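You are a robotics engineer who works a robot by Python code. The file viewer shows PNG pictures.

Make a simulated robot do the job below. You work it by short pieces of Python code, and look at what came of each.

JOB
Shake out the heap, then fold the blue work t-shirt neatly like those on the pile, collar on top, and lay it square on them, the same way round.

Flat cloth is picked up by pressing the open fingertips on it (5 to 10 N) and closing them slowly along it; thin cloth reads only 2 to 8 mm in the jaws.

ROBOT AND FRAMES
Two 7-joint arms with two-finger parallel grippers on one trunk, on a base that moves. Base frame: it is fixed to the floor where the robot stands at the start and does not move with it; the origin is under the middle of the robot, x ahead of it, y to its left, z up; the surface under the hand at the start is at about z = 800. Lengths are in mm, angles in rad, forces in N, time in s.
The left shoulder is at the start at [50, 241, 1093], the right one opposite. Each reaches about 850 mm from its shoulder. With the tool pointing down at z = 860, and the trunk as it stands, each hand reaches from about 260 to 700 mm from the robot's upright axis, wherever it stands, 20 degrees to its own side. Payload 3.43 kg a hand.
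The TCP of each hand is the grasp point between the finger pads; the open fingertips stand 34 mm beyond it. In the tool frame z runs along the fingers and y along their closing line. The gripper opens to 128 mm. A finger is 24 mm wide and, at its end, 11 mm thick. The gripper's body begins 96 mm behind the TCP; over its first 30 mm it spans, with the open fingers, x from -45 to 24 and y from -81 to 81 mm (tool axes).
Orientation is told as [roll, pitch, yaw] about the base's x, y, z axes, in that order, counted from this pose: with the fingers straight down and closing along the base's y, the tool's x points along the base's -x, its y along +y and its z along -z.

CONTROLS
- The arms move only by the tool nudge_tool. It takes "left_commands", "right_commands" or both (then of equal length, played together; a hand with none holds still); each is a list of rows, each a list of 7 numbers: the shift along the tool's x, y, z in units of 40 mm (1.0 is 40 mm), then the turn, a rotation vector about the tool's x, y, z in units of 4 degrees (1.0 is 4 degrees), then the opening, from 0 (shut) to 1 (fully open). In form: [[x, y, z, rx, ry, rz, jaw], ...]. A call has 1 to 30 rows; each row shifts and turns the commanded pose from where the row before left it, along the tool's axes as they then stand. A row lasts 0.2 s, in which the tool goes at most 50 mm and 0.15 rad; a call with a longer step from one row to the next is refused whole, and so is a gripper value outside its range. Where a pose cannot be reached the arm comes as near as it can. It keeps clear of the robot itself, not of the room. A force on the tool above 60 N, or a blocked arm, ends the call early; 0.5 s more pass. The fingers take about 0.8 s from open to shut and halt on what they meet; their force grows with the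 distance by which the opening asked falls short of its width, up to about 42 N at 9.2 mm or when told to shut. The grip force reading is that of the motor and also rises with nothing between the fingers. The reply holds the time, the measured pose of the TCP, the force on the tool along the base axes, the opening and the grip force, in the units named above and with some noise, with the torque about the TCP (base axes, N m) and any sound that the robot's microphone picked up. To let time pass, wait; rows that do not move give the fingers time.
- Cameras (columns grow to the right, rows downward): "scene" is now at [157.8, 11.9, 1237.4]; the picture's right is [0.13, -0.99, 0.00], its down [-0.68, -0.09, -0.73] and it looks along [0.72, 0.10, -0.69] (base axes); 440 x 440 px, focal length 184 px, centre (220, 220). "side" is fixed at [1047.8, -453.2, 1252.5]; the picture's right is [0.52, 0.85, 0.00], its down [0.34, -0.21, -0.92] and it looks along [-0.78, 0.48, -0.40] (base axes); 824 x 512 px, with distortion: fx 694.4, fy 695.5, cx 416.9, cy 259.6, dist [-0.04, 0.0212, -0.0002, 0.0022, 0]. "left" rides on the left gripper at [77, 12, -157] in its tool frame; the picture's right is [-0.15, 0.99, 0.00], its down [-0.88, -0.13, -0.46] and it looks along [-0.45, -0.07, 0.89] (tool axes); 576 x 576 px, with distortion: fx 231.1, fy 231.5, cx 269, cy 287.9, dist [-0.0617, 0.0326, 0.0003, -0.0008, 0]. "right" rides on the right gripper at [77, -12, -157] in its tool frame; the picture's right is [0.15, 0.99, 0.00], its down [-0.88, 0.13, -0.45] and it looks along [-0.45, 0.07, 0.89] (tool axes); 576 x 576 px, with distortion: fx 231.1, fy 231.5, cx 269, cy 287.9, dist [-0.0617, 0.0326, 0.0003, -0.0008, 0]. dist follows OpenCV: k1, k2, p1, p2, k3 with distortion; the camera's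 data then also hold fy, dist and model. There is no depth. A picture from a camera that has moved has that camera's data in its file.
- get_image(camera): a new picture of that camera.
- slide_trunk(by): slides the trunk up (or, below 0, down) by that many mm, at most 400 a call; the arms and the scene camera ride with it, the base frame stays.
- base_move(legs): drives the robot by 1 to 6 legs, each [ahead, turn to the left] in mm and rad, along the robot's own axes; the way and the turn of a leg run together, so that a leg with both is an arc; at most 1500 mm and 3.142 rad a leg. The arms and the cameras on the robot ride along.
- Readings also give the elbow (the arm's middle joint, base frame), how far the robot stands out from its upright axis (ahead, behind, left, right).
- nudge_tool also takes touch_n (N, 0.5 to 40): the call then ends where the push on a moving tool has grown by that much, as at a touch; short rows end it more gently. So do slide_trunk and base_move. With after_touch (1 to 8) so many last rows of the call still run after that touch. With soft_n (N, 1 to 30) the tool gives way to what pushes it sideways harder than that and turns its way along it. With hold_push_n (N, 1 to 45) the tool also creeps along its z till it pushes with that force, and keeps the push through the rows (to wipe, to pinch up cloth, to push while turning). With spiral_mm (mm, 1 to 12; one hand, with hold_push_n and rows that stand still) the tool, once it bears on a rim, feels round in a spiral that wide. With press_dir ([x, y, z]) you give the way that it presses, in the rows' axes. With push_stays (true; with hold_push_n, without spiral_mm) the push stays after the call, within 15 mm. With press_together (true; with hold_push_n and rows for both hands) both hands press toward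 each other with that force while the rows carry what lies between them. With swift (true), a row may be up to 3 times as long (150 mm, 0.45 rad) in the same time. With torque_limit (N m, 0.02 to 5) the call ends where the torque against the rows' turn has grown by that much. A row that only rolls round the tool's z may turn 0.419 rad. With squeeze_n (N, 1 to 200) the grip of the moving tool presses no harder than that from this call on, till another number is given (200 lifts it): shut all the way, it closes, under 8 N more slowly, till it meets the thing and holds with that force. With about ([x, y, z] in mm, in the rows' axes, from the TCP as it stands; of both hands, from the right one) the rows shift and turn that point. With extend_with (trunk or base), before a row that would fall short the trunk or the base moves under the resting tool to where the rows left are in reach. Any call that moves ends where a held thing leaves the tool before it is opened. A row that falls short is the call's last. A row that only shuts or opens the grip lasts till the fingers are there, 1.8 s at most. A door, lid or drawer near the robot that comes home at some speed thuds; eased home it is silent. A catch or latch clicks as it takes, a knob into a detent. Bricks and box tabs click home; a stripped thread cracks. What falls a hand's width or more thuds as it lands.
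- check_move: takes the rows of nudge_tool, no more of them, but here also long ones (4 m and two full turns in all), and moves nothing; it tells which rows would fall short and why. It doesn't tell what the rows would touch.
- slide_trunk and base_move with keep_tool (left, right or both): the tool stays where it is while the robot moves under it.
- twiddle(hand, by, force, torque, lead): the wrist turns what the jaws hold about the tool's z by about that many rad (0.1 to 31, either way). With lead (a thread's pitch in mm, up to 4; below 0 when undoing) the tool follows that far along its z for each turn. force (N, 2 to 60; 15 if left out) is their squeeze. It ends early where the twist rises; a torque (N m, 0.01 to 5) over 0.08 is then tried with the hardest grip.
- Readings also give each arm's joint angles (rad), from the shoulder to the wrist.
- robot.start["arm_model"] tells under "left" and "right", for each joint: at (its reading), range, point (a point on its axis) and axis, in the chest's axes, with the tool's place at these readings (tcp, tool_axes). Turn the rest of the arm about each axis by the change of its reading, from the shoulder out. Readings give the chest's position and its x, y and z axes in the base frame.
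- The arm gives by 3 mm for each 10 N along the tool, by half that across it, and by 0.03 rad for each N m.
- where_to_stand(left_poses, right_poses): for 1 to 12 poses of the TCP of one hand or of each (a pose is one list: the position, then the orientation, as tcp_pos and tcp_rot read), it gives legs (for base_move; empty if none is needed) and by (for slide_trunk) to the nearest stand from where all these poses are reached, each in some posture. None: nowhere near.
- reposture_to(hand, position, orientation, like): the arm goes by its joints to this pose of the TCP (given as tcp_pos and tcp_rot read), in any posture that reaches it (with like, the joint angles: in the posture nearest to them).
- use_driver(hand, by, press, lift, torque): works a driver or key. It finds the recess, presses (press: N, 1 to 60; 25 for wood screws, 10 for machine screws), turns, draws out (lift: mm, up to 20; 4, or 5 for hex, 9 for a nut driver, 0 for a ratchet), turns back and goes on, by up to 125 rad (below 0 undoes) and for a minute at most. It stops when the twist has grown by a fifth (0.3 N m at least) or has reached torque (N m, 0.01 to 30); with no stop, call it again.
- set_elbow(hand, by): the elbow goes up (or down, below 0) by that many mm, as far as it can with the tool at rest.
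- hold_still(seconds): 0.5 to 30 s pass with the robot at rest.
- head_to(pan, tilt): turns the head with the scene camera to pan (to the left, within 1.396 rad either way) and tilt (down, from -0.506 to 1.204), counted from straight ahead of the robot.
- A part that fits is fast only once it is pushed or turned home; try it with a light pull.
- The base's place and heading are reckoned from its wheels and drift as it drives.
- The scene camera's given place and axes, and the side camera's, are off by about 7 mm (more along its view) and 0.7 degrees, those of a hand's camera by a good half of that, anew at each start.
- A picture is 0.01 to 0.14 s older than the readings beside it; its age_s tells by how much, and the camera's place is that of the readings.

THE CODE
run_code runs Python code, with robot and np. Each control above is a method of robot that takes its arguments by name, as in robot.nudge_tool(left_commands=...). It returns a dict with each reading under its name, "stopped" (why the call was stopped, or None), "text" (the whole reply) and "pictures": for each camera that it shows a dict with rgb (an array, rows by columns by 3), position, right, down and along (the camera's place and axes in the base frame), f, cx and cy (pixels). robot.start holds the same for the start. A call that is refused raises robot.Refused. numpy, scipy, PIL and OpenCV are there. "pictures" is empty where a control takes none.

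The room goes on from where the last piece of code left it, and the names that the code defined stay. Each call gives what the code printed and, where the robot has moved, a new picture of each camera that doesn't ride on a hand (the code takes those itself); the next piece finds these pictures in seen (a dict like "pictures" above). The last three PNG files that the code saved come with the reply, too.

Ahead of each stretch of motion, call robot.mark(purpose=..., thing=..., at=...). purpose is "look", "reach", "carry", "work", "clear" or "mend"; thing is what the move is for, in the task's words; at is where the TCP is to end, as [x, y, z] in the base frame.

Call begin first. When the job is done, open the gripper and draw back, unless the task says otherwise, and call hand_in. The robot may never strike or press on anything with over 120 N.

Request:
begin()

```text
The code runs in /workdir/runs/start0.
time: 0.0
left_tcp_pos: [426.6, 109.7, 1084.3]
left_tcp_rot: [0.0, -0.002, 0.0]
left_force: [0.0, 0.0, 0.0]
left_moment: [0.0, 0.0, 0.0]
left_finger_gap: 128.0
left_grasp_force: 0.0
left_joint angles: [2.26, 0.468, -1.772, 1.574, -0.962, 1.695, -2.059]
left_elbow: [273.0, 364.0, 1271.0]
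right_tcp_pos: [386.2, -211.6, 1086.6]
right_tcp_rot: [0.0, -0.002, 0.0]
right_force: [0.0, 0.0, 0.0]
right_moment: [0.0, 0.0, 0.0]
right_finger_gap: 128.0
right_grasp_force: 0.0
right_joint angles: [2.456, 0.777, -1.941, 1.812, -0.918, 1.707, -2.18]
right_elbow: [204.0, -445.0, 1270.0]
trunk travel left (down, up): [-264.0, 137.0]
robot x, y, heading: [-2.1, -2.1, -0.004]
stands out: [470.0, 280.0, 430.0, 520.0]
chest position: [0.0, 0.0, 1092.8]
chest axes: [[1.0, 0.0, 0.0], [0.0, 1.0, 0.0], [0.0, 0.0, 1.0]]
head pan, tilt: [0.134, 0.756]
at 0 s; pictures: scene, side
```

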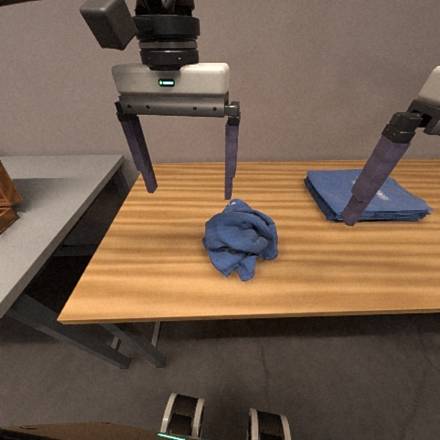

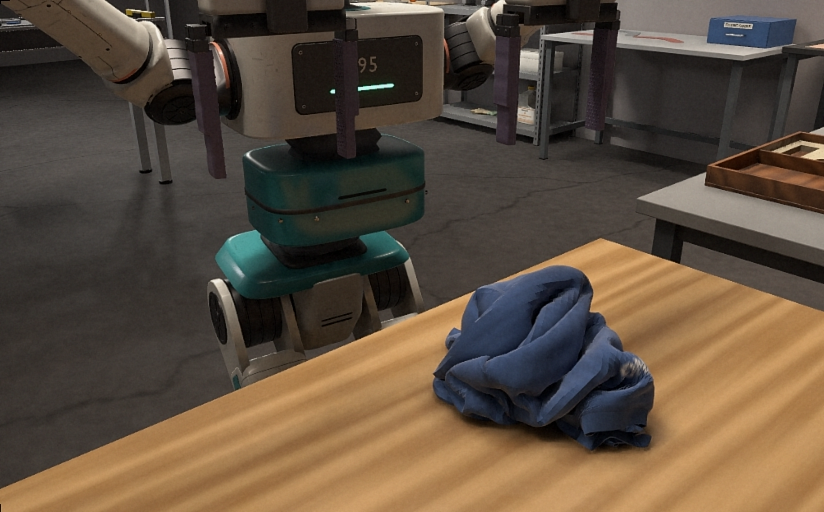

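```python
import numpy as np, cv2, json
from PIL import Image
print(robot.start.keys())
print(robot.start['arm_model'])
P={}
for c in ['scene','side','left','right']:
    r=robot.get_image(camera=c)
    P[c]=r['pictures'][c]
    print(c,{k:v for k,v in P[c].items() if k!='rgb'})
Image.fromarray(P['scene']['rgb']).resize((1320,1320),Image.LANCZOS).save('scene.png')
Image.fromarray(P['left']['rgb']).resize((1152,1152),Image.LANCZOS).save('left.png')
Image.fromarray(P['right']['rgb']).resize((1152,1152),Image.LANCZOS).save('right.png')
```

```text
dict_keys(['stopped', 'text', 'time', 'left_tcp_pos', 'left_tcp_rot', 'left_force', 'left_moment', 'left_finger_gap', 'left_grasp_force', 'left_joint angles', 'left_elbow', 'right_tcp_pos', 'right_tcp_rot', 'right_force', 'right_moment', 'right_finger_gap', 'right_grasp_force', 'right_joint angles', 'right_elbow', 'trunk travel left (down, up)', 'robot x, y, heading', 'stands out', 'chest position', 'chest axes', 'head pan, tilt', 'pictures', 'arm_model'])
{'left': {'at': [2.26072, 0.46862, -1.77203, 1.57446, -0.9615, 1.69506, -2.06001], 'range': [[-1.15192, 2.96706], [-0.40143, 2.56563], [-2.56563, 2.56563], [0.03491, 2.51327], [-2.86234, 2.86234], [-2.00713, 2.00713], [-3.00197, 3.00197]], 'point': [[50.0, 176.8, 0.0], [50.0, 241.2, 0.0], [114.0, 283.2, 52.8], [272.7, 363.7, 178.6], [331.2, 288.6, 202.0], [426.3, 109.9, 227.6], [426.4, 109.8, 172.6]], 'axis': [[0.0, -1.0, 0.0], [-0.6365, 0.0, 0.7713], [-0.6882, -0.4516, -0.5679], [0.554, 0.1784, -0.8132], [-0.466, 0.8759, -0.1253], [0.8828, 0.4698, 0.0007], [-0.0012, 0.0009, 1.0]], 'slides': [False, False, False, False, False, False, False], 'tcp': [426.6, 109.7, -8.4], 'tool_axes': [[-1.0, 0.0002, -0.0012], [0.0002, 1.0, -0.0009], [0.0012, -0.0009, -1.0]]}, 'right': {'at': [2.45585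, 0.77597, -1.94133, 1.81095, -0.91822, 1.70746, -2.17992], 'range': [[-1.15192, 2.96706], [-0.40143, 2.56563], [-2.56563, 2.56563], [0.03491, 2.51327], [-2.86234, 2.86234], [-2.00713, 2.00713], [-3.00197, 3.00197]], 'point': [[50.0, -176.7, 0.0], [50.0, -241.1, 0.0], [92.0, -306.3, 51.4], [204.0, -445.0, 176.8], [270.4, -377.4, 201.9], [386.0, -211.6, 229.8], [386.0, -211.6, 174.8]], 'axis': [[0.0, -1.0, 0.0], [0.774, 0.0, -0.6332], [0.452, -0.7004, 0.5524], [-0.5608, 0.2585, 0.7866], [0.5663, 0.8128, 0.1366], [-0.8204, 0.5718, -0.0008], [0.0009, -0.0001, -1.0]], 'slides': [False, False, False, False, False, False, False], 'tcp': [386.2, -211.6, -6.2], 'tool_axes': [[-1.0, -0.0004, -0.0009], [-0.0004, 1.0, -0.0001], [0.0009, -0.0001, -1.0]]}}
scene {'position': array([ 157.8,   11.9, 1237.4]), 'right': array([ 0.1339, -0.991 ,  0.    ]), 'down': array([-0.6793, -0.0918, -0.7281]), 'along': array([ 0.7216,  0.0975, -0.6854]), 'f': 184.0, 'cx': 220.0, 'cy': 220.0, 'age_s': 0.037}
side {'position': array([1047.8, -453.2, 1252.5]), 'right': array([0.5192, 0.8547, 0.    ]), 'down': array([ 0.3418, -0.2077, -0.9165]), 'along': array([-0.7833,  0.4759, -0.4   ]), 'f': 694.4, 'cx': 416.9, 'cy': 259.6, 'fy': 695.5, 'dist': array([-0.04  ,  0.0212, -0.0002,  0.0022,  0.    ]), 'model': 'radial', 'age_s': 0.128}
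left {'position': array([ 349.2,  122.1, 1241.2]), 'right': array([1.458e-01, 9.893e-01, 2.000e-04]), 'down': array([ 0.88  , -0.1298,  0.4568]), 'along': array([ 0.452 , -0.0665, -0.8895]), 'f': 231.1, 'cx': 269.0, 'cy': 287.9, 'fy': 231.5, 'dist': array([-0.0617,  0.0326,  0.0003, -0.0008,  0.    ]), 'model': 'radial', 'age_s': 0.049}
right {'position': array([ 308.3, -223.5, 1242.1]), 'right': array([-1.476e-01,  9.891e-01,  5.000e-04]), 'down': array([0.8799, 0.131 , 0.4567]), 'along': array([ 0.4517,  0.0679, -0.8896]), 'f': 231.1, 'cx': 269.0, 'cy': 287.9, 'fy': 231.5, 'dist': array([-0.0617,  0.0326,  0.0003, -0.0008,  0.    ]), 'model': 'radial', 'age_s': 0.024}
at 0 s; pictures: scene.png, left.png, right.png
```

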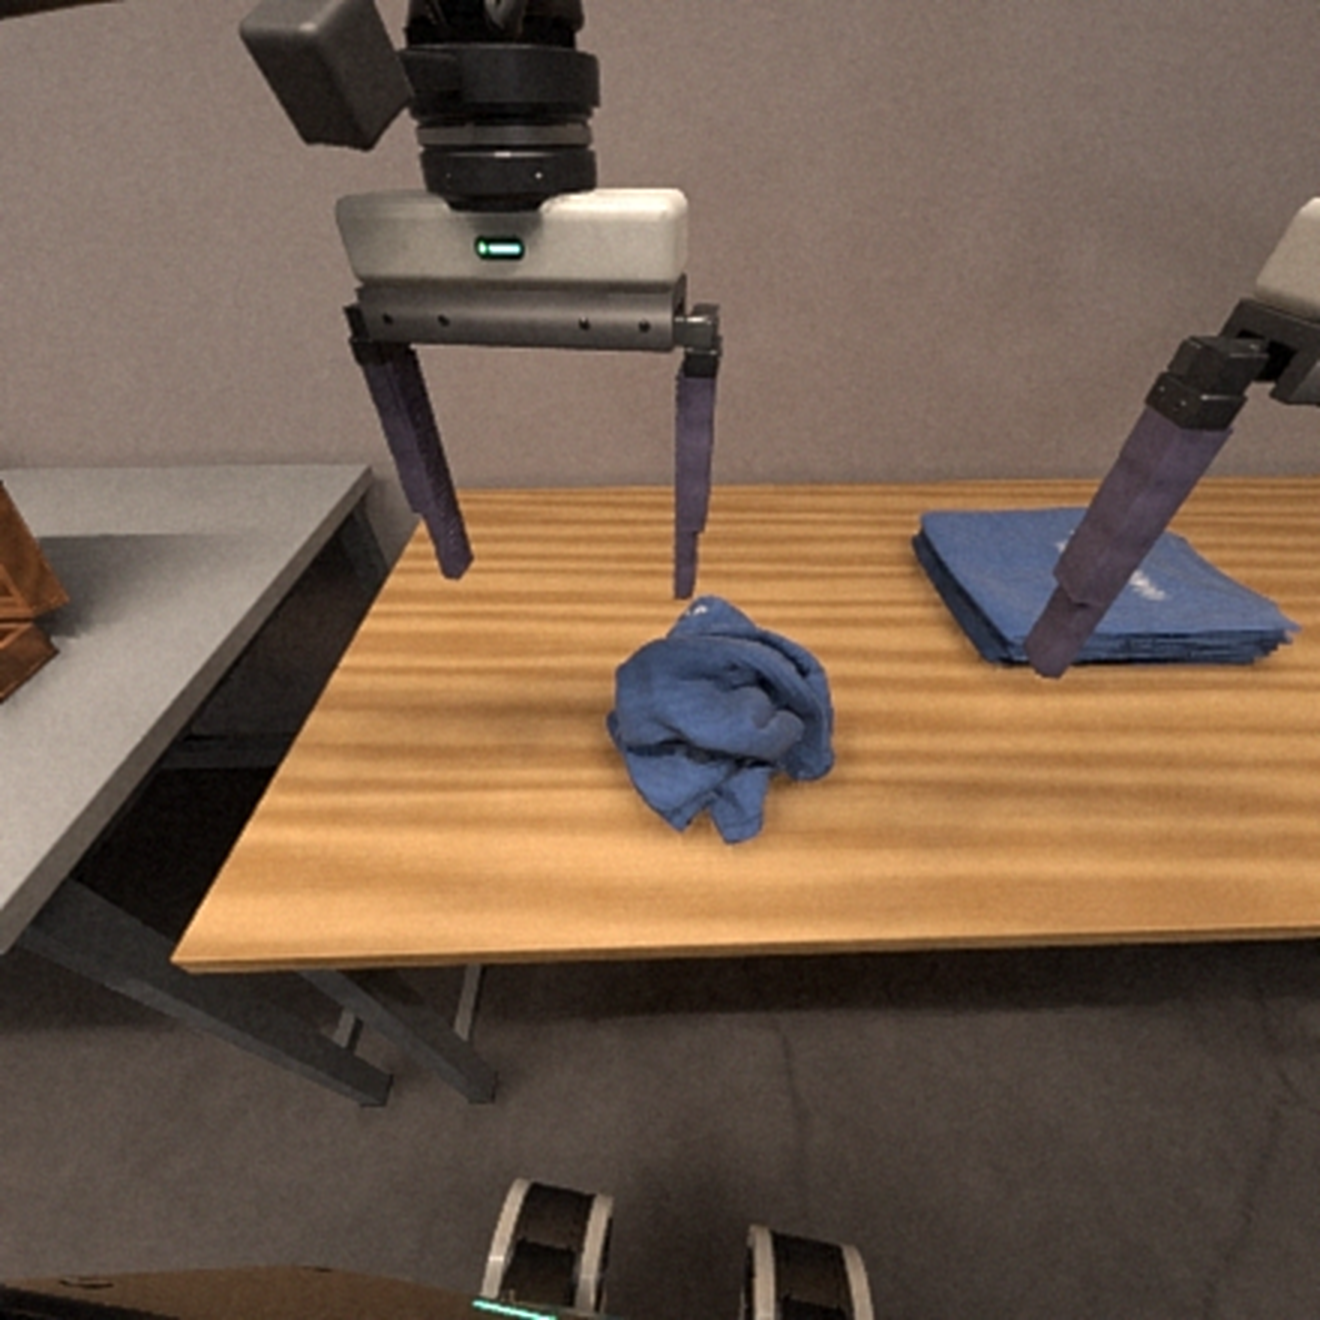

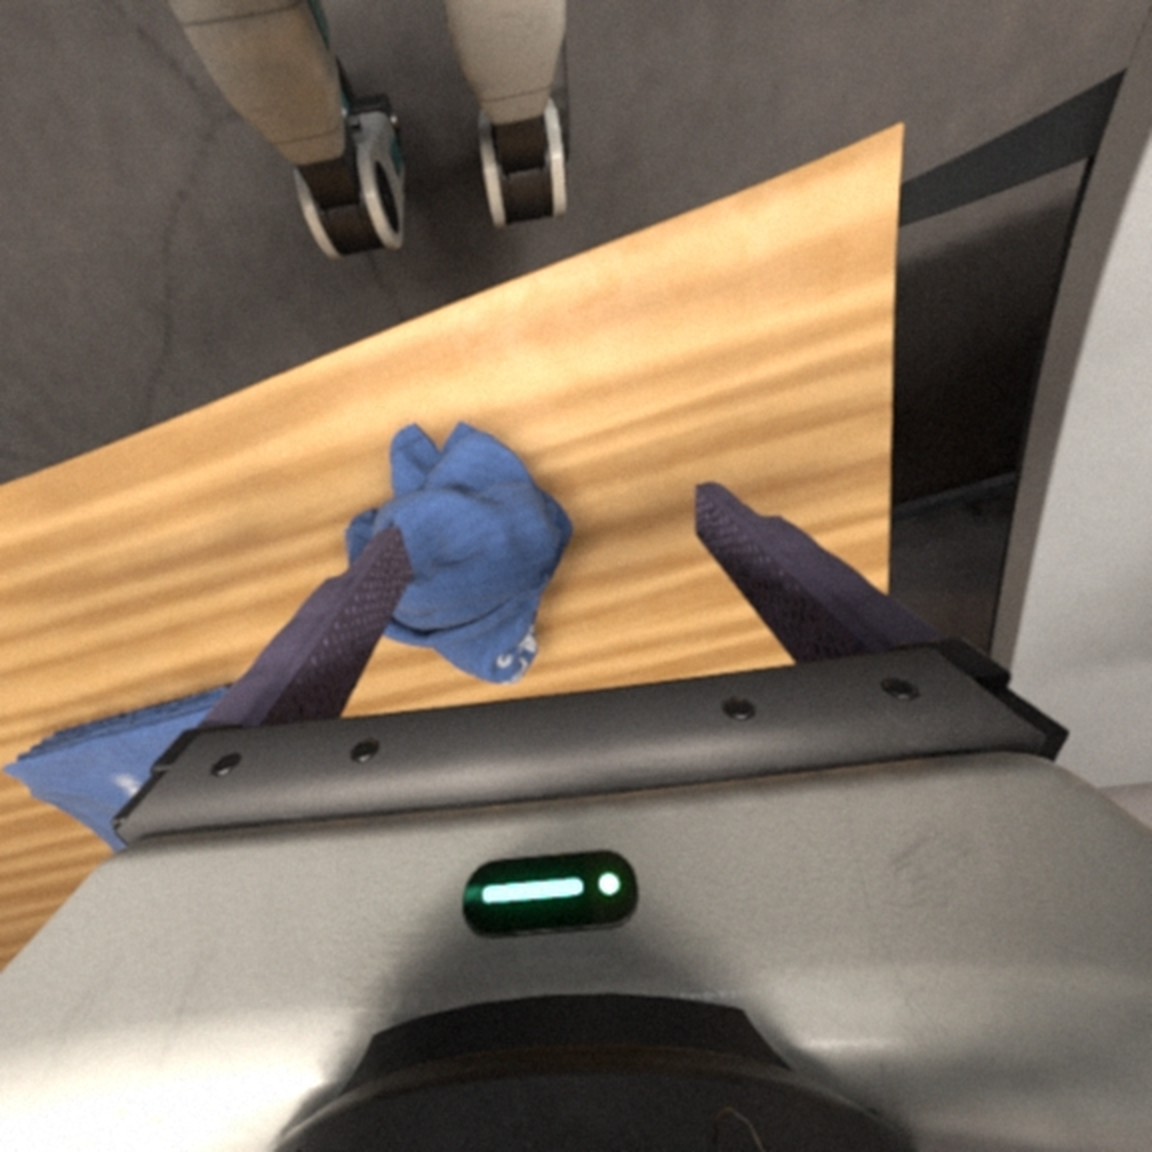

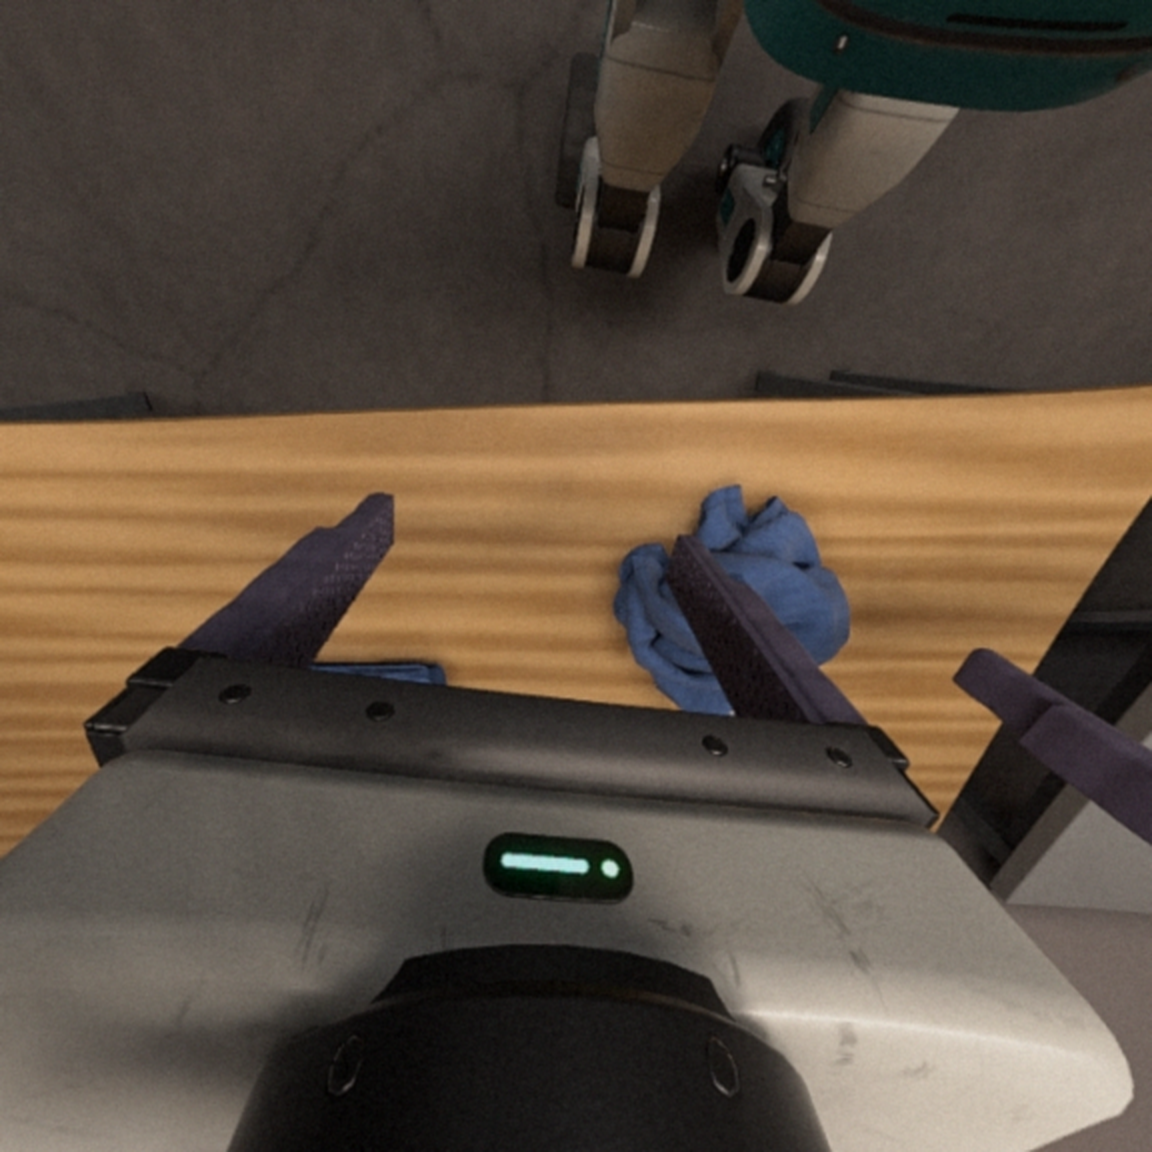

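```python
from scipy.spatial.transform import Rotation as Rot, Slerp
def Kd(p):
    K=np.array([[p['f'],0,p['cx']],[0,p.get('fy',p['f']),p['cy']],[0,0,1.]])
    d=np.array(p.get('dist',np.zeros(5)),float)
    return K,d
def ray(p,u,v):
    K,d=Kd(p)
    n=cv2.undistortPoints(np.array([[[u,v]]],float),K,d)[0,0]
    r=n[0]*p['right']+n[1]*p['down']+p['along']
    return r/np.linalg.norm(r)
def onz(p,u,v,z=800):
    r=ray(p,u,v); o=p['position']
    return o+r*(z-o[2])/r[2]
def proj(p,X):
    X=np.atleast_2d(np.array(X,float))-p['position']
    c=np.stack([X@p['right'],X@p['down'],X@p['along']],-1)
    x=c[:,0]/c[:,2]; y=c[:,1]/c[:,2]
    K,d=Kd(p); r2=x*x+y*y
    k=1+d[0]*r2+d[1]*r2*r2+d[4]*r2**3
    xx=x*k+2*d[2]*x*y+d[3]*(r2+2*x*x); yy=y*k+d[2]*(r2+2*y*y)+2*d[3]*x*y
    o=np.stack([K[0,0]*xx+K[0,2],K[1,1]*yy+K[1,2]],-1)
    o[c[:,2]<=1]=-1000
    return o
def tri(*obs):
    A=np.zeros((3,3));b=np.zeros(3)
    for p,u,v in obs:
        r=ray(p,u,v);M=np.eye(3)-np.outer(r,r);A+=M;b+=M@p['position']
    X=np.linalg.solve(A,b)
    return X,[float(np.linalg.norm(np.cross(X-p['position'],ray(p,u,v)))) for p,u,v in obs]
def top(p,z=800,xr=(250,1100),yr=(-800,550),s=1.0,grid=100,name=None):
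    xs=np.arange(xr[1],xr[0],-1/s); ys=np.arange(yr[1],yr[0],-1/s)
    Y,X=np.meshgrid(ys,xs)
    uv=proj(p,np.stack([X.ravel(),Y.ravel(),np.full(X.size,z)],-1)).astype(np.float32)
    im=cv2.remap(p['rgb'],uv[:,0].reshape(X.shape),uv[:,1].reshape(X.shape),cv2.INTER_CUBIC)
    im=np.ascontiguousarray(im)
    if grid:
        ov=im.copy()
        for x in range(int(np.ceil(xr[0]/grid)*grid),int(xr[1]),grid):
            r=int((xr[1]-x)*s); cv2.line(ov,(0,r),(im.shape[1],r),(255,255,255),1)
        for y in range(int(np.ceil(yr[0]/grid)*grid),int(yr[1]),grid):
            c=int((yr[1]-y)*s); cv2.line(ov,(c,0),(c,im.shape[0]),(255,255,255),1)
        im=cv2.addWeighted(ov,0.3,im,0.7,0)
        for x in range(int(np.ceil(xr[0]/grid)*grid),int(xr[1]),grid):
            r=int((xr[1]-x)*s); cv2.putText(im,str(x),(2,r-2),0,0.45,(255,255,0),1)
        for y in range(int(np.ceil(yr[0]/grid)*grid),int(yr[1]),grid):
            c=int((yr[1]-y)*s); cv2.putText(im,str(y),(c+2,12),0,0.45,(255,255,0),1)
    if name: Image.fromarray(im).save(name)
    return im
def snap(*cs):
    for c in cs or ['scene','side','left','right']:
        P[c]=robot.get_image(camera=c)['pictures'][c]
    return P
def crop(p,box,k,name,gain=1.0,rot=False):
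    im=p['rgb'][box[1]:box[3],box[0]:box[2]]
    im=np.clip(im.astype(float)*gain,0,255).astype(np.uint8)
    im=cv2.resize(im,None,fx=k,fy=k,interpolation=cv2.INTER_CUBIC)
    step=20 if k>=3 else 50
    for u in range(int(np.ceil(box[0]/step)*step),box[2],step):
        c=int((u-box[0]+.5)*k); cv2.line(im,(c,0),(c,8),(255,255,0),1); cv2.putText(im,str(u),(c+2,20),0,0.4,(255,255,0),1)
    for v in range(int(np.ceil(box[1]/step)*step),box[3],step):
        c=int((v-box[1]+.5)*k); cv2.line(im,(0,c),(8,c),(255,255,0),1); cv2.putText(im,str(v),(10,c+4),0,0.4,(255,255,0),1)
    Image.fromarray(im).save(name)
def avg(c,n=6):
    ps=[robot.get_image(camera=c)['pictures'][c] for i in range(n)]
    p=dict(ps[-1]); p['rgb']=np.mean([q['rgb'].astype(float) for q in ps],0).round().astype(np.uint8)
    P[c]=p
    return p
avg('scene');avg('side')
print(tri((P['scene'],57.5,320.5),(P['side'],603,238.5),(P['left'],451.5,61)))
top(P['scene'],name='a.png')
crop(P['scene'],(280,140,440,250),8,'b.png')
crop(P['side'],(400,240,690,470),4,'c.png',1.6)
```

```text
(array([253.01438651, 400.56982494, 798.23028971]), [11.118119384836803, 8.538018098163624, 5.760533561076264])
at 0 s; pictures: a.png, b.png, c.png
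```

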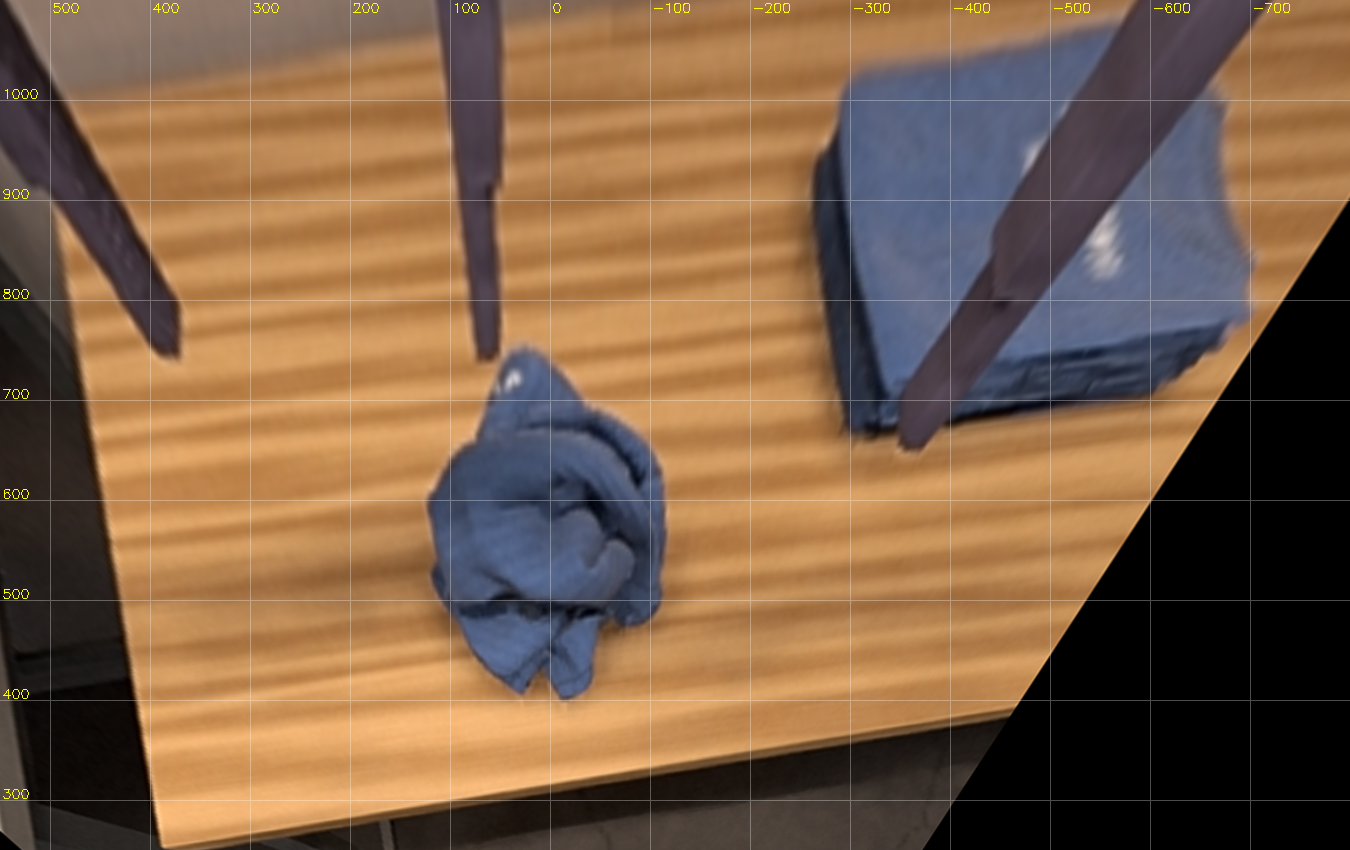

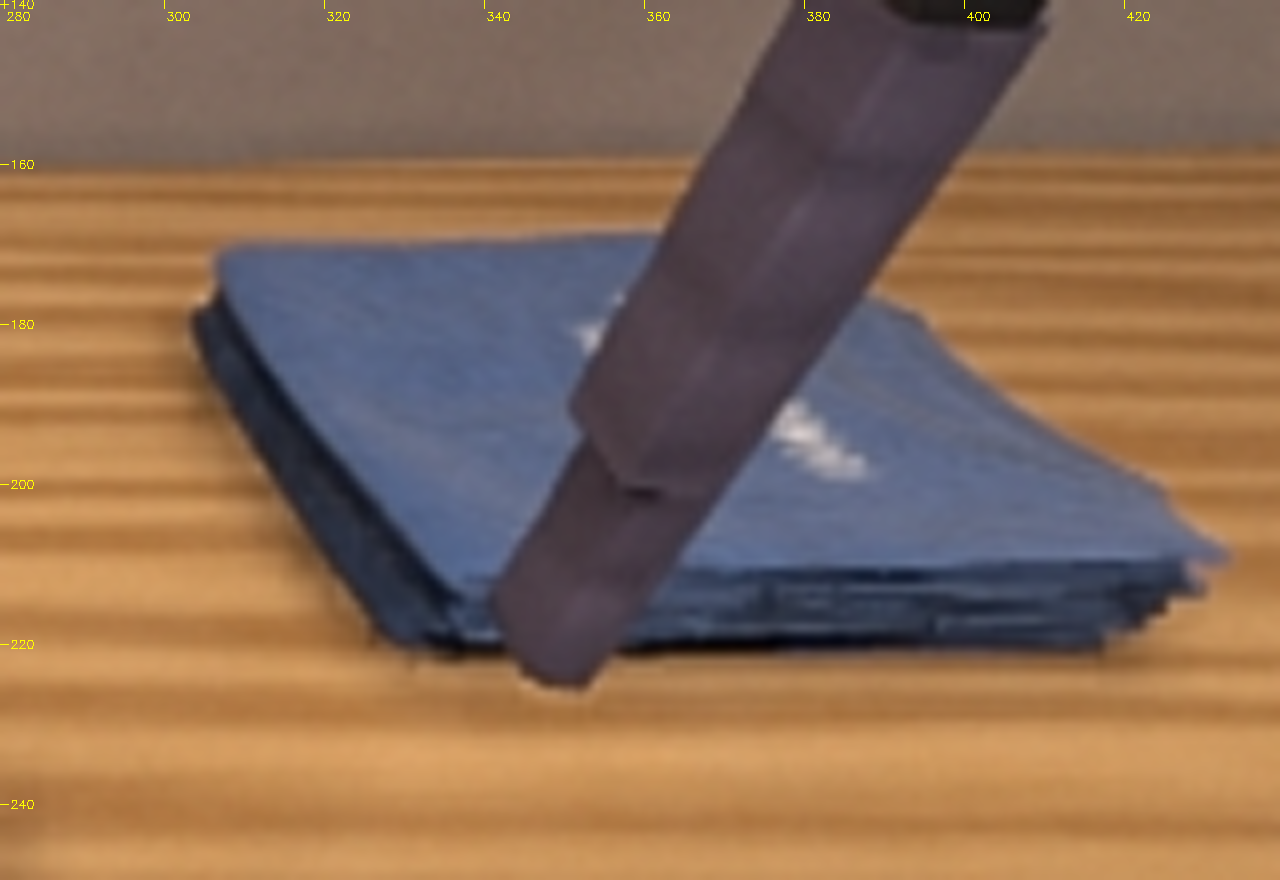

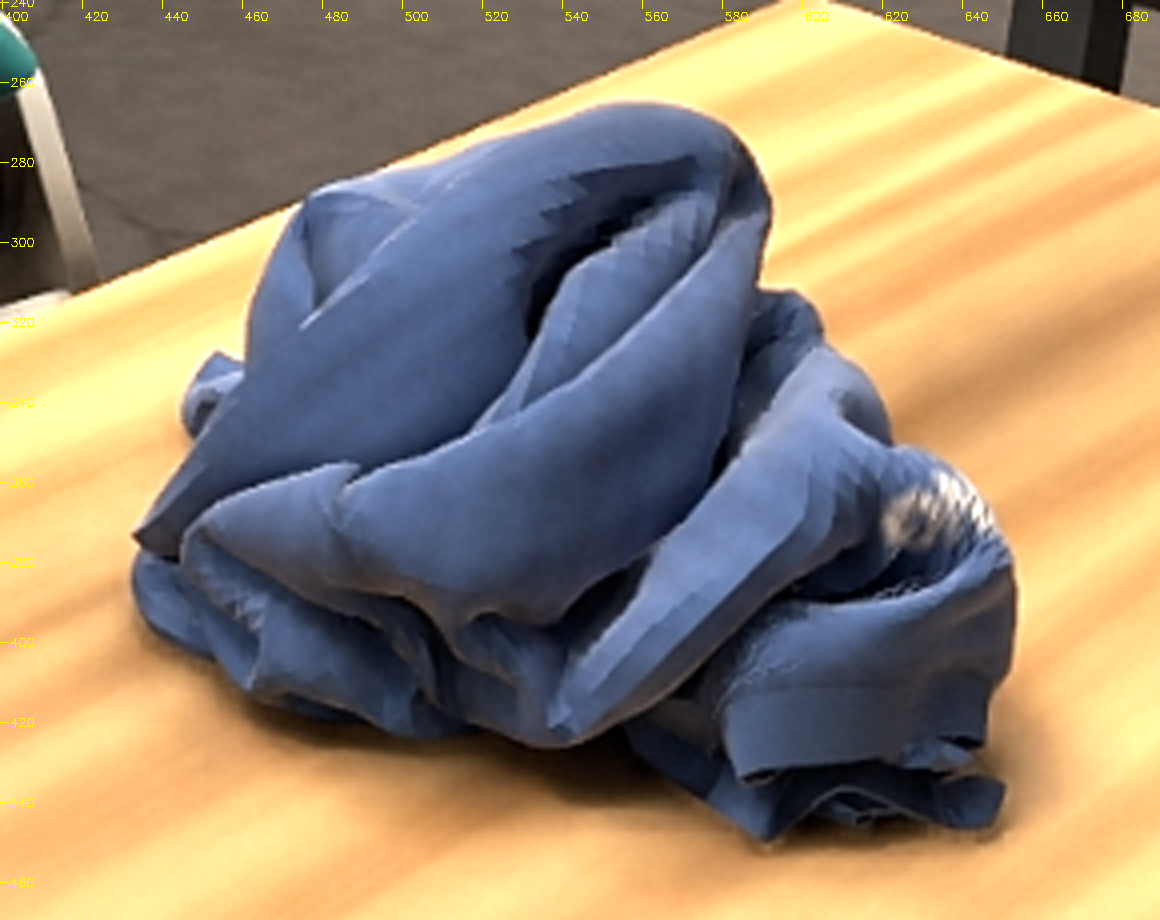

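```python
avg('left');avg('right')
crop(P['left'],(160,195,305,355),7,'a.png',1.3)
crop(P['right'],(295,230,440,370),7,'b.png',1.5)
crop(P['scene'],(190,190,295,290),10,'c.png',1.5)
```

```text
at 0 s; pictures: a.png, b.png, c.png
```

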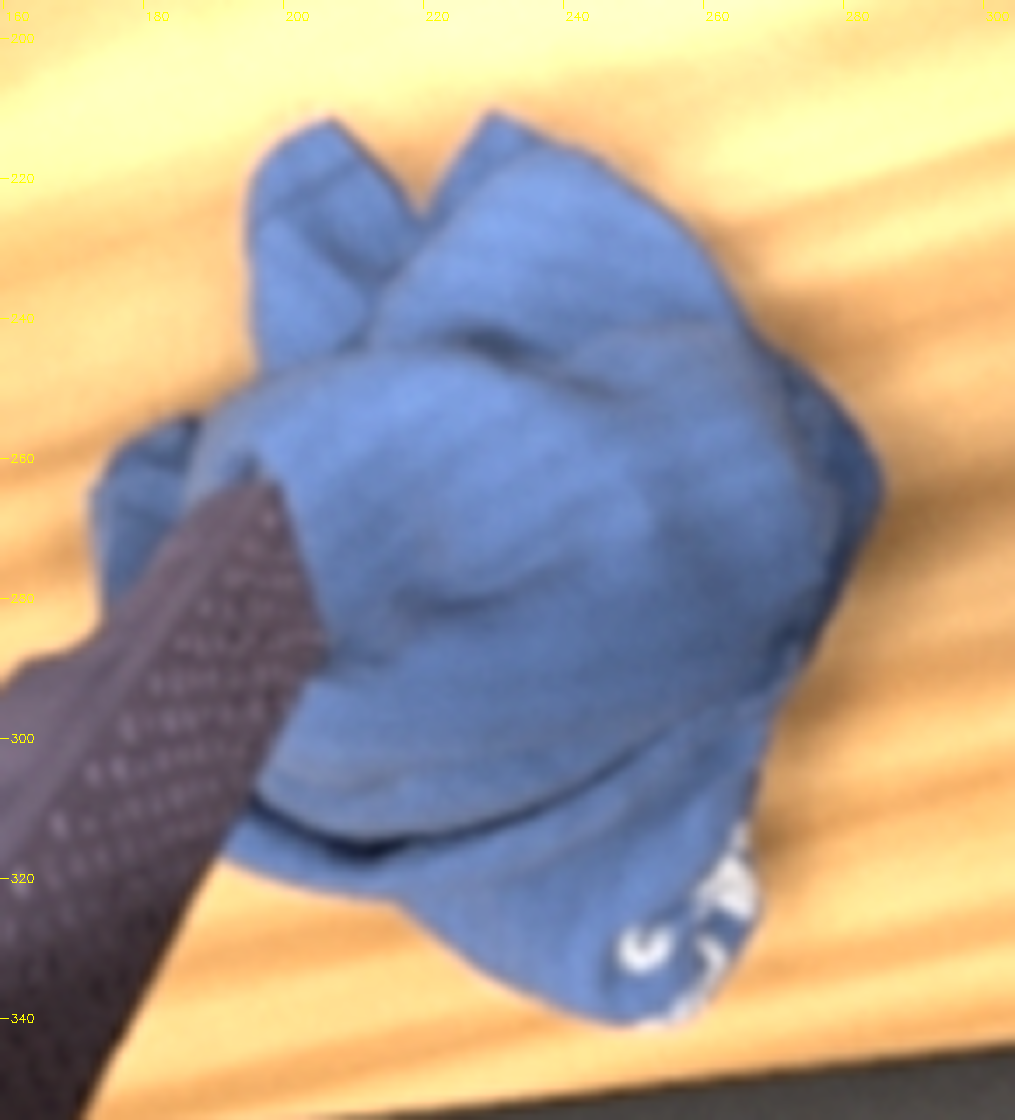

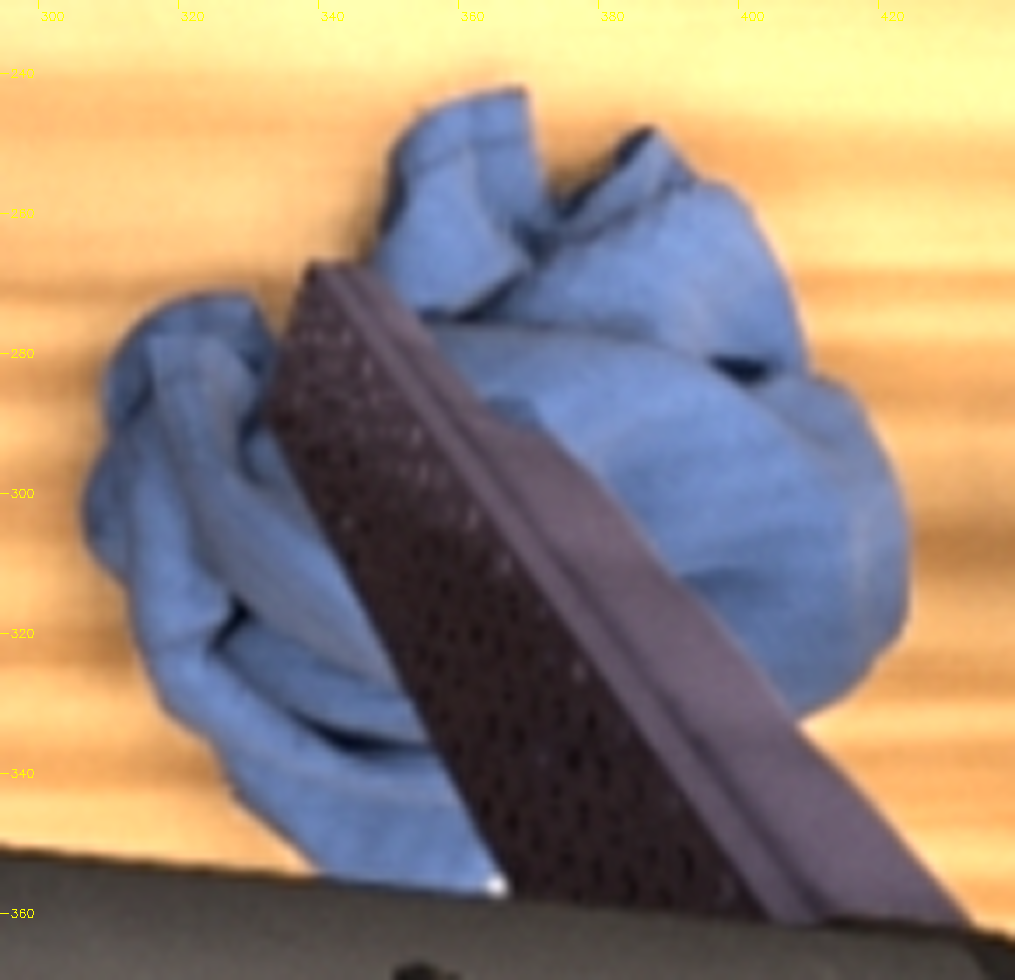

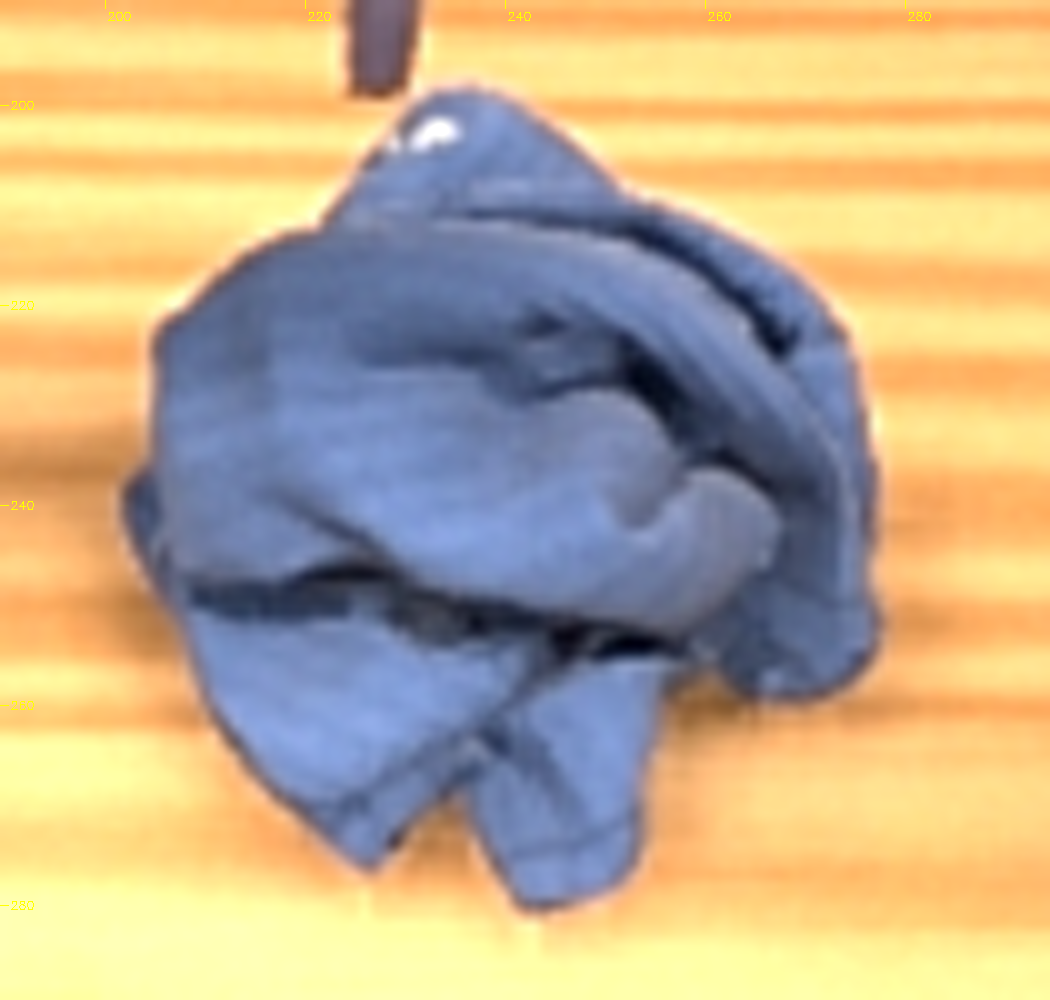

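```python
R0=np.diag([-1.,1,-1])
def RM(rpy): return Rot.from_euler('xyz',rpy).as_matrix()@R0
def RPY(R): return Rot.from_matrix(R@R0.T).as_euler('xyz')
S=dict(robot.start)
def upd(r):
    for k,v in r.items():
        if k not in('pictures',): S[k]=v
    return r
def pose(h): return np.array(S[h+'_tcp_pos'],float),RM(S[h+'_tcp_rot'])
def show(r=None):
    r=r or S
    print('t',r.get('time'),'stopped',r.get('stopped'))
    for h in('left','right'):
        print(h,r[h+'_tcp_pos'],r[h+'_tcp_rot'],'F',r[h+'_force'],'gap',r[h+'_finger_gap'],'gf',r[h+'_grasp_force'],'q',r[h+'_joint angles'],'el',r[h+'_elbow'])
    print('base',r['robot x, y, heading'],'chest',r['chest position'],'trunk',r['trunk travel left (down, up)'])
# table edge
for c,pts in (('scene',[(57.5,320.5),(250,315),(439,309),(153,163.5),(300,160.5),(430,158),(100,245)]),('left',[(451.5,61),(0,242),(200,164),(444,290)]),('right',[(2,211),(288,201),(574,193)]),('side',[(603,238.5),(2,488),(300,364),(822,309)])):
    print(c,[onz(P[c],u,v).round(0)[:2].tolist() for u,v in pts])
print('far band',onz(P['side'],592,450),onz(P['side'],650,447),onz(P['side'],650,420,825))
print('print',tri((P['side'],634,364),(P['scene'],233,202.5),(P['left'],252,329)))
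print('ear1',tri((P['scene'],242.5,280),(P['left'],206,212),(P['right'],368.5,242.5)))
print('ear2',tri((P['scene'],226.5,276),(P['left'],230,210.5),(P['right'],387.5,248)))
print('chest front', onz(P['side'],426,195,900), onz(P['left'],175,128,500))
print(tri((P['left'],178,127),(P['right'],304,137)),tri((P['left'],264,111),(P['right'],386,150)))
top(P['left'],xr=(250,800),yr=(-300,450),s=1.5,name='a.png');top(P['side'],xr=(250,800),yr=(-300,450),s=1.5,name='b.png')
```

```text
scene [[252.0, 384.0], [320.0, -34.0], [391.0, -463.0], [993.0, 473.0], [1129.0, -283.0], [1254.0, -985.0], [460.0, 420.0]]
left [[248.0, 404.0], [394.0, -423.0], [321.0, 7.0], [635.0, 472.0]]
right [[447.0, -705.0], [352.0, -182.0], [265.0, 319.0]]
side [[252.0, 412.0], [417.0, -526.0], [358.0, -201.0], [607.0, 483.0]]
far band [660.51076967 -12.51297515 800.        ] [687.87357727  40.77060395 800.        ] [678.40112874  46.42389845 825.        ]
print (array([637.6198728 ,  43.98694996, 865.3499644 ]), [11.78339709591068, 10.237914165331617, 8.529886098218322])
ear1 (array([403.30448195,  -8.92892709, 796.11037424]), [4.936455376484953, 5.026467800316922, 1.7161572611403542])
ear2 (array([408.56880161,  34.60989321, 795.02038727]), [6.331587988785889, 6.678143044640275, 1.3856374532170337])
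chest front [142.89648072 113.73211602 900.        ] [ 206.63658088 -114.34548678  500.        ]
(array([ 194.93637174, -130.45520112,  420.39583048]), [4.612763153386035, 4.612763153386089]) (array([191.20527084, 131.08532481, 418.6586256 ]), [1.3510199265974043, 1.3510199265974396])
at 0 s; pictures: a.png, b.png
```

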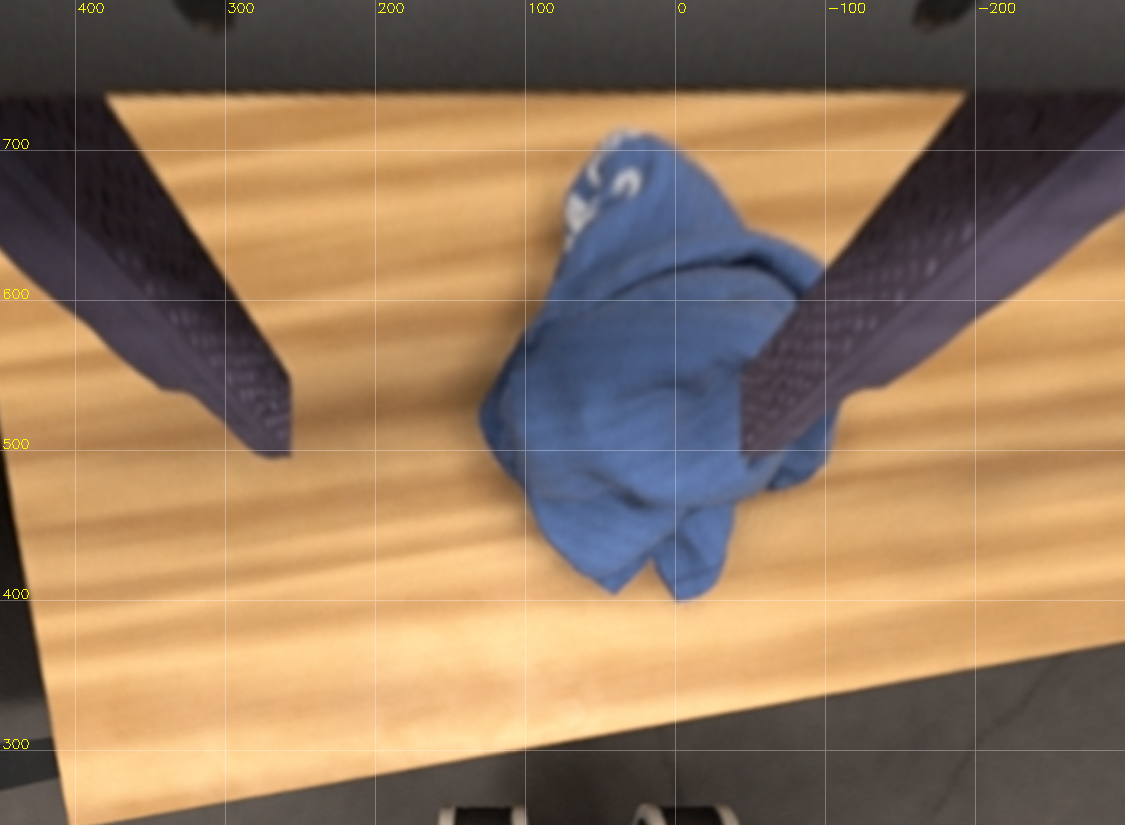

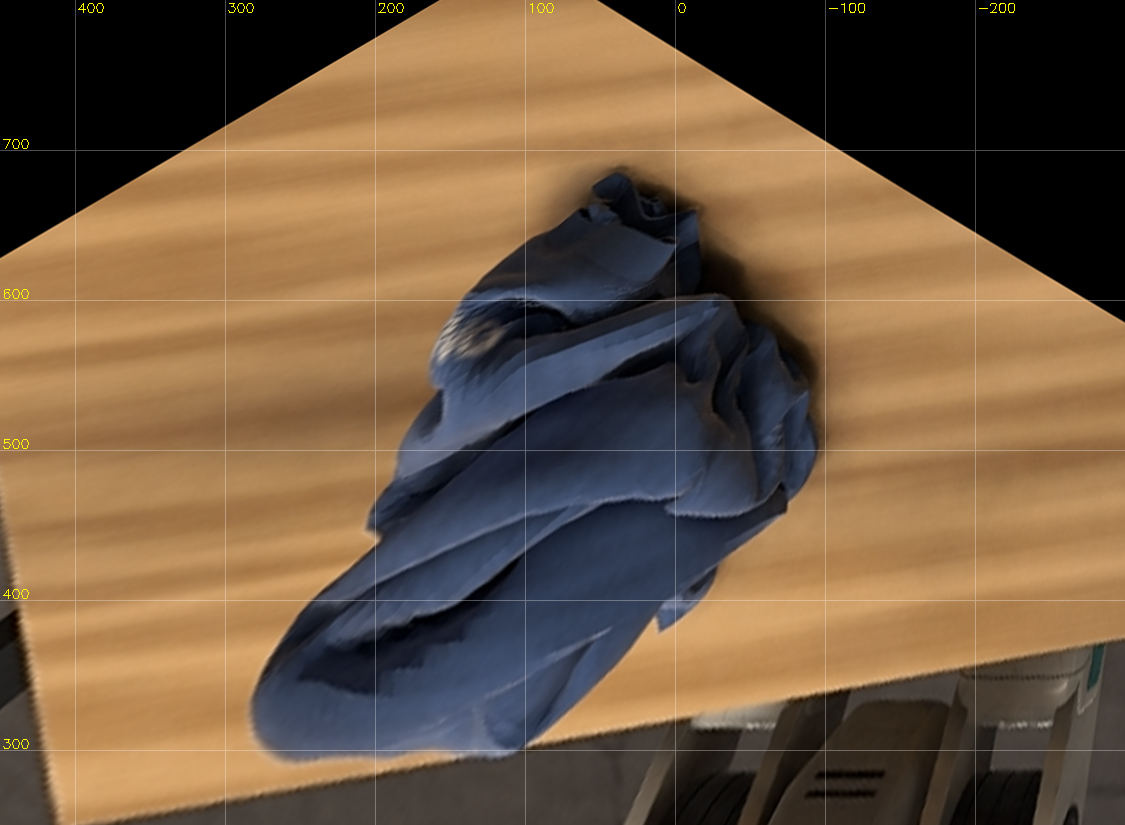

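```python
TH=0.176
eu=np.array([np.cos(TH),np.sin(TH),0]); ev=np.array([-np.sin(TH),np.cos(TH),0]); ez=np.array([0,0,1.])
RT=np.stack([eu,ev,ez],1)
def W(u,v=None,z=None):
    if v is None: return RT@np.array(u,float)
    return RT@np.array([u,v,z],float)
def T(X): return (RT.T@np.array(X,float))
def Rt(yaw=0,tilt=0,lean=0):
    "table frame; yaw about z, tilt: fingers swing toward tool -x (away from robot at yaw 0), lean: fingers swing toward tool +y; degrees"
    return RT@Rot.from_euler('z',yaw,degrees=True).as_matrix()@Rot.from_euler('y',-tilt,degrees=True).as_matrix()@Rot.from_euler('x',lean,degrees=True).as_matrix()@R0
JAW={'left':1.0,'right':1.0}
from scipy.interpolate import PchipInterpolator, CubicSpline
def sample(h,wps,n,ts=None,ease=True,start=None):
    p0,R0_=start or pose(h)
    ps=[p0]+[np.array(w[0],float) for w in wps]
    Rs=[R0_]; js=[JAW[h]]
    for w in wps:
        Rs.append(w[1] if len(w)>1 and w[1] is not None else Rs[-1]); js.append(w[2] if len(w)>2 and w[2] is not None else js[-1])
    if ts is None:
        d=[max(np.linalg.norm(ps[i+1]-ps[i]),300*Rot.from_matrix(Rs[i].T@Rs[i+1]).magnitude(),1e-3) for i in range(len(wps))]
        ts=np.r_[0,np.cumsum(d)]/np.sum(d)
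    else: ts=np.r_[0,ts]/ts[-1]
    s=np.arange(1,n+1)/n
    if ease:
        a=min(0.25,2.5/n); tt=np.linspace(0,1,1001); v=np.minimum(1,np.minimum(tt,1-tt)/a); c=np.cumsum(v); c=(c-c[0])/(c[-1]-c[0]); s=np.interp(s,tt,c)
    s=np.clip(s,0,1)
    pp=PchipInterpolator(ts,np.array(ps))(s) if len(ps)>2 else ps[0]+np.outer(s,ps[1]-ps[0])
    RR=Slerp(ts,Rot.from_matrix(np.array(Rs)))(s).as_matrix()
    return [(p0,R0_,js[0])]+list(zip(pp,RR,np.interp(s,ts,js)))
def torows(seq):
    rows=[]
    for (p,R,_),(q,Q,j) in zip(seq[:-1],seq[1:]):
        rows.append([*(R.T@(q-p)/40),*(np.degrees(Rot.from_matrix(R.T@Q).as_rotvec())/4),float(np.clip(j,0,1))])
    return [[float(x) for x in r] for r in rows]
def plan(left=None,right=None,step=40,rstep=0.13,ts=None,ease=True,nmin=2):
    for n in range(nmin,200):
        out={}
        for h,w in(('left',left),('right',right)):
            if w: out[h]=torows(sample(h,w,n,ts,ease))
        if all(np.linalg.norm(r[:3])*40<=step and np.radians(np.linalg.norm(r[3:6])*4)<=rstep for v in out.values() for r in v): return out
def play(out,**kw):
    n=len(next(iter(out.values())))
    k=int(np.ceil(n/30)); m=int(np.ceil(n/k))
    for i in range(0,n,m):
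        r=upd(robot.nudge_tool(**{h+'_commands':v[i:i+m] for h,v in out.items()},**kw))
        for h,v in out.items(): JAW[h]=v[i:i+m][-1][6]
        if r['stopped']: print('STOPPED',r['stopped']); break
    return r
def chk(out):
    n=len(next(iter(out.values())))
    if n>30:
        o={}
        for h,v in out.items():
            k=int(np.ceil(n/30)); w=[]
            for i in range(0,n,k):
                p=np.zeros(3);R=np.eye(3)
                for r in v[i:i+k]:
                    p=p+R@np.array(r[:3]); R=R@Rot.from_rotvec(np.radians(np.array(r[3:6])*4)).as_matrix()
                w.append([*map(float,p),*map(float,np.degrees(Rot.from_matrix(R).as_rotvec())/4),r[6]])
            o[h]=w
        out=o
    r=robot.check_move(**{h+'_commands':v for h,v in out.items()})
    print(n,'rows:',r['text'][:900]); return r
def go(left=None,right=None,step=40,rstep=0.13,ts=None,ease=True,nmin=2,**kw):
    return play(plan(left,right,step,rstep,ts,ease,nmin),**kw)
def st():
    for h in('left','right'):
        p,R=pose(h); print(h,'uvz',T(p).round(1),'dir',(RT.T@R[:,2]).round(2),'close',(RT.T@R[:,1]).round(2),'F',T(S[h+'_force']).round(1),'gap',S[h+'_finger_gap'],'gf',S[h+'_grasp_force'],'q',S[h+'_joint angles'])
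    print('t',S['time'],'base',S['robot x, y, heading'],'chest',S['chest position'],'stopped',S['stopped'])
def topT(p,z=800,ur=(200,1100),vr=(-800,450),s=1.0,grid=100,name=None,gain=1.0):
    q=dict(p)
    for k in('position','right','down','along'): q[k]=RT.T@p[k]
    if gain!=1: q['rgb']=np.clip(p['rgb']*gain,0,255).astype(np.uint8)
    return top(q,z,ur,vr,s,grid,name)
P0={k:dict(v) for k,v in P.items()}
robot.mark(purpose='reach',thing='heap of the blue t-shirt',at=[510,190,1084])
r=upd(robot.base_move(legs=[[90,0.18]]))
print(r['text'])
```

```text
time: 1.6
left_tcp_pos: [488.0, 194.0, 1084.5]
left_tcp_rot: [0.0, -0.002, 0.183]
left_force: [-1.5, 0.2, 0.1]
left_moment: [-0.07, -0.3, -0.06]
left_finger_gap: 128.0
left_grasp_force: 0.1
left_joint angles: [2.26, 0.468, -1.772, 1.573, -0.962, 1.695, -2.059]
left_elbow: [291.0, 416.0, 1271.0]
right_tcp_pos: [507.1, -129.1, 1087.1]
right_tcp_rot: [0.0, -0.002, 0.183]
right_force: [-0.8, 0.0, -0.4]
right_moment: [0.03, -0.21, 0.1]
right_finger_gap: 128.0
right_grasp_force: 0.0
right_joint angles: [2.456, 0.777, -1.941, 1.808, -0.918, 1.709, -2.182]
right_elbow: [370.0, -392.0, 1270.0]
trunk travel left (down, up): [-264.0, 137.0]
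robot x, y, heading: [90.4, 11.7, 0.186]
stands out: [470.0, 280.0, 430.0, 520.0]
chest position: [88.4, 8.6, 1092.8]
chest axes: [[0.9832, 0.1824, 0.0003], [-0.1824, 0.9832, 0.0], [-0.0003, 0.0, 1.0]]
head pan, tilt: [0.134, 0.756]
at 2 s; pictures: scene, side
```

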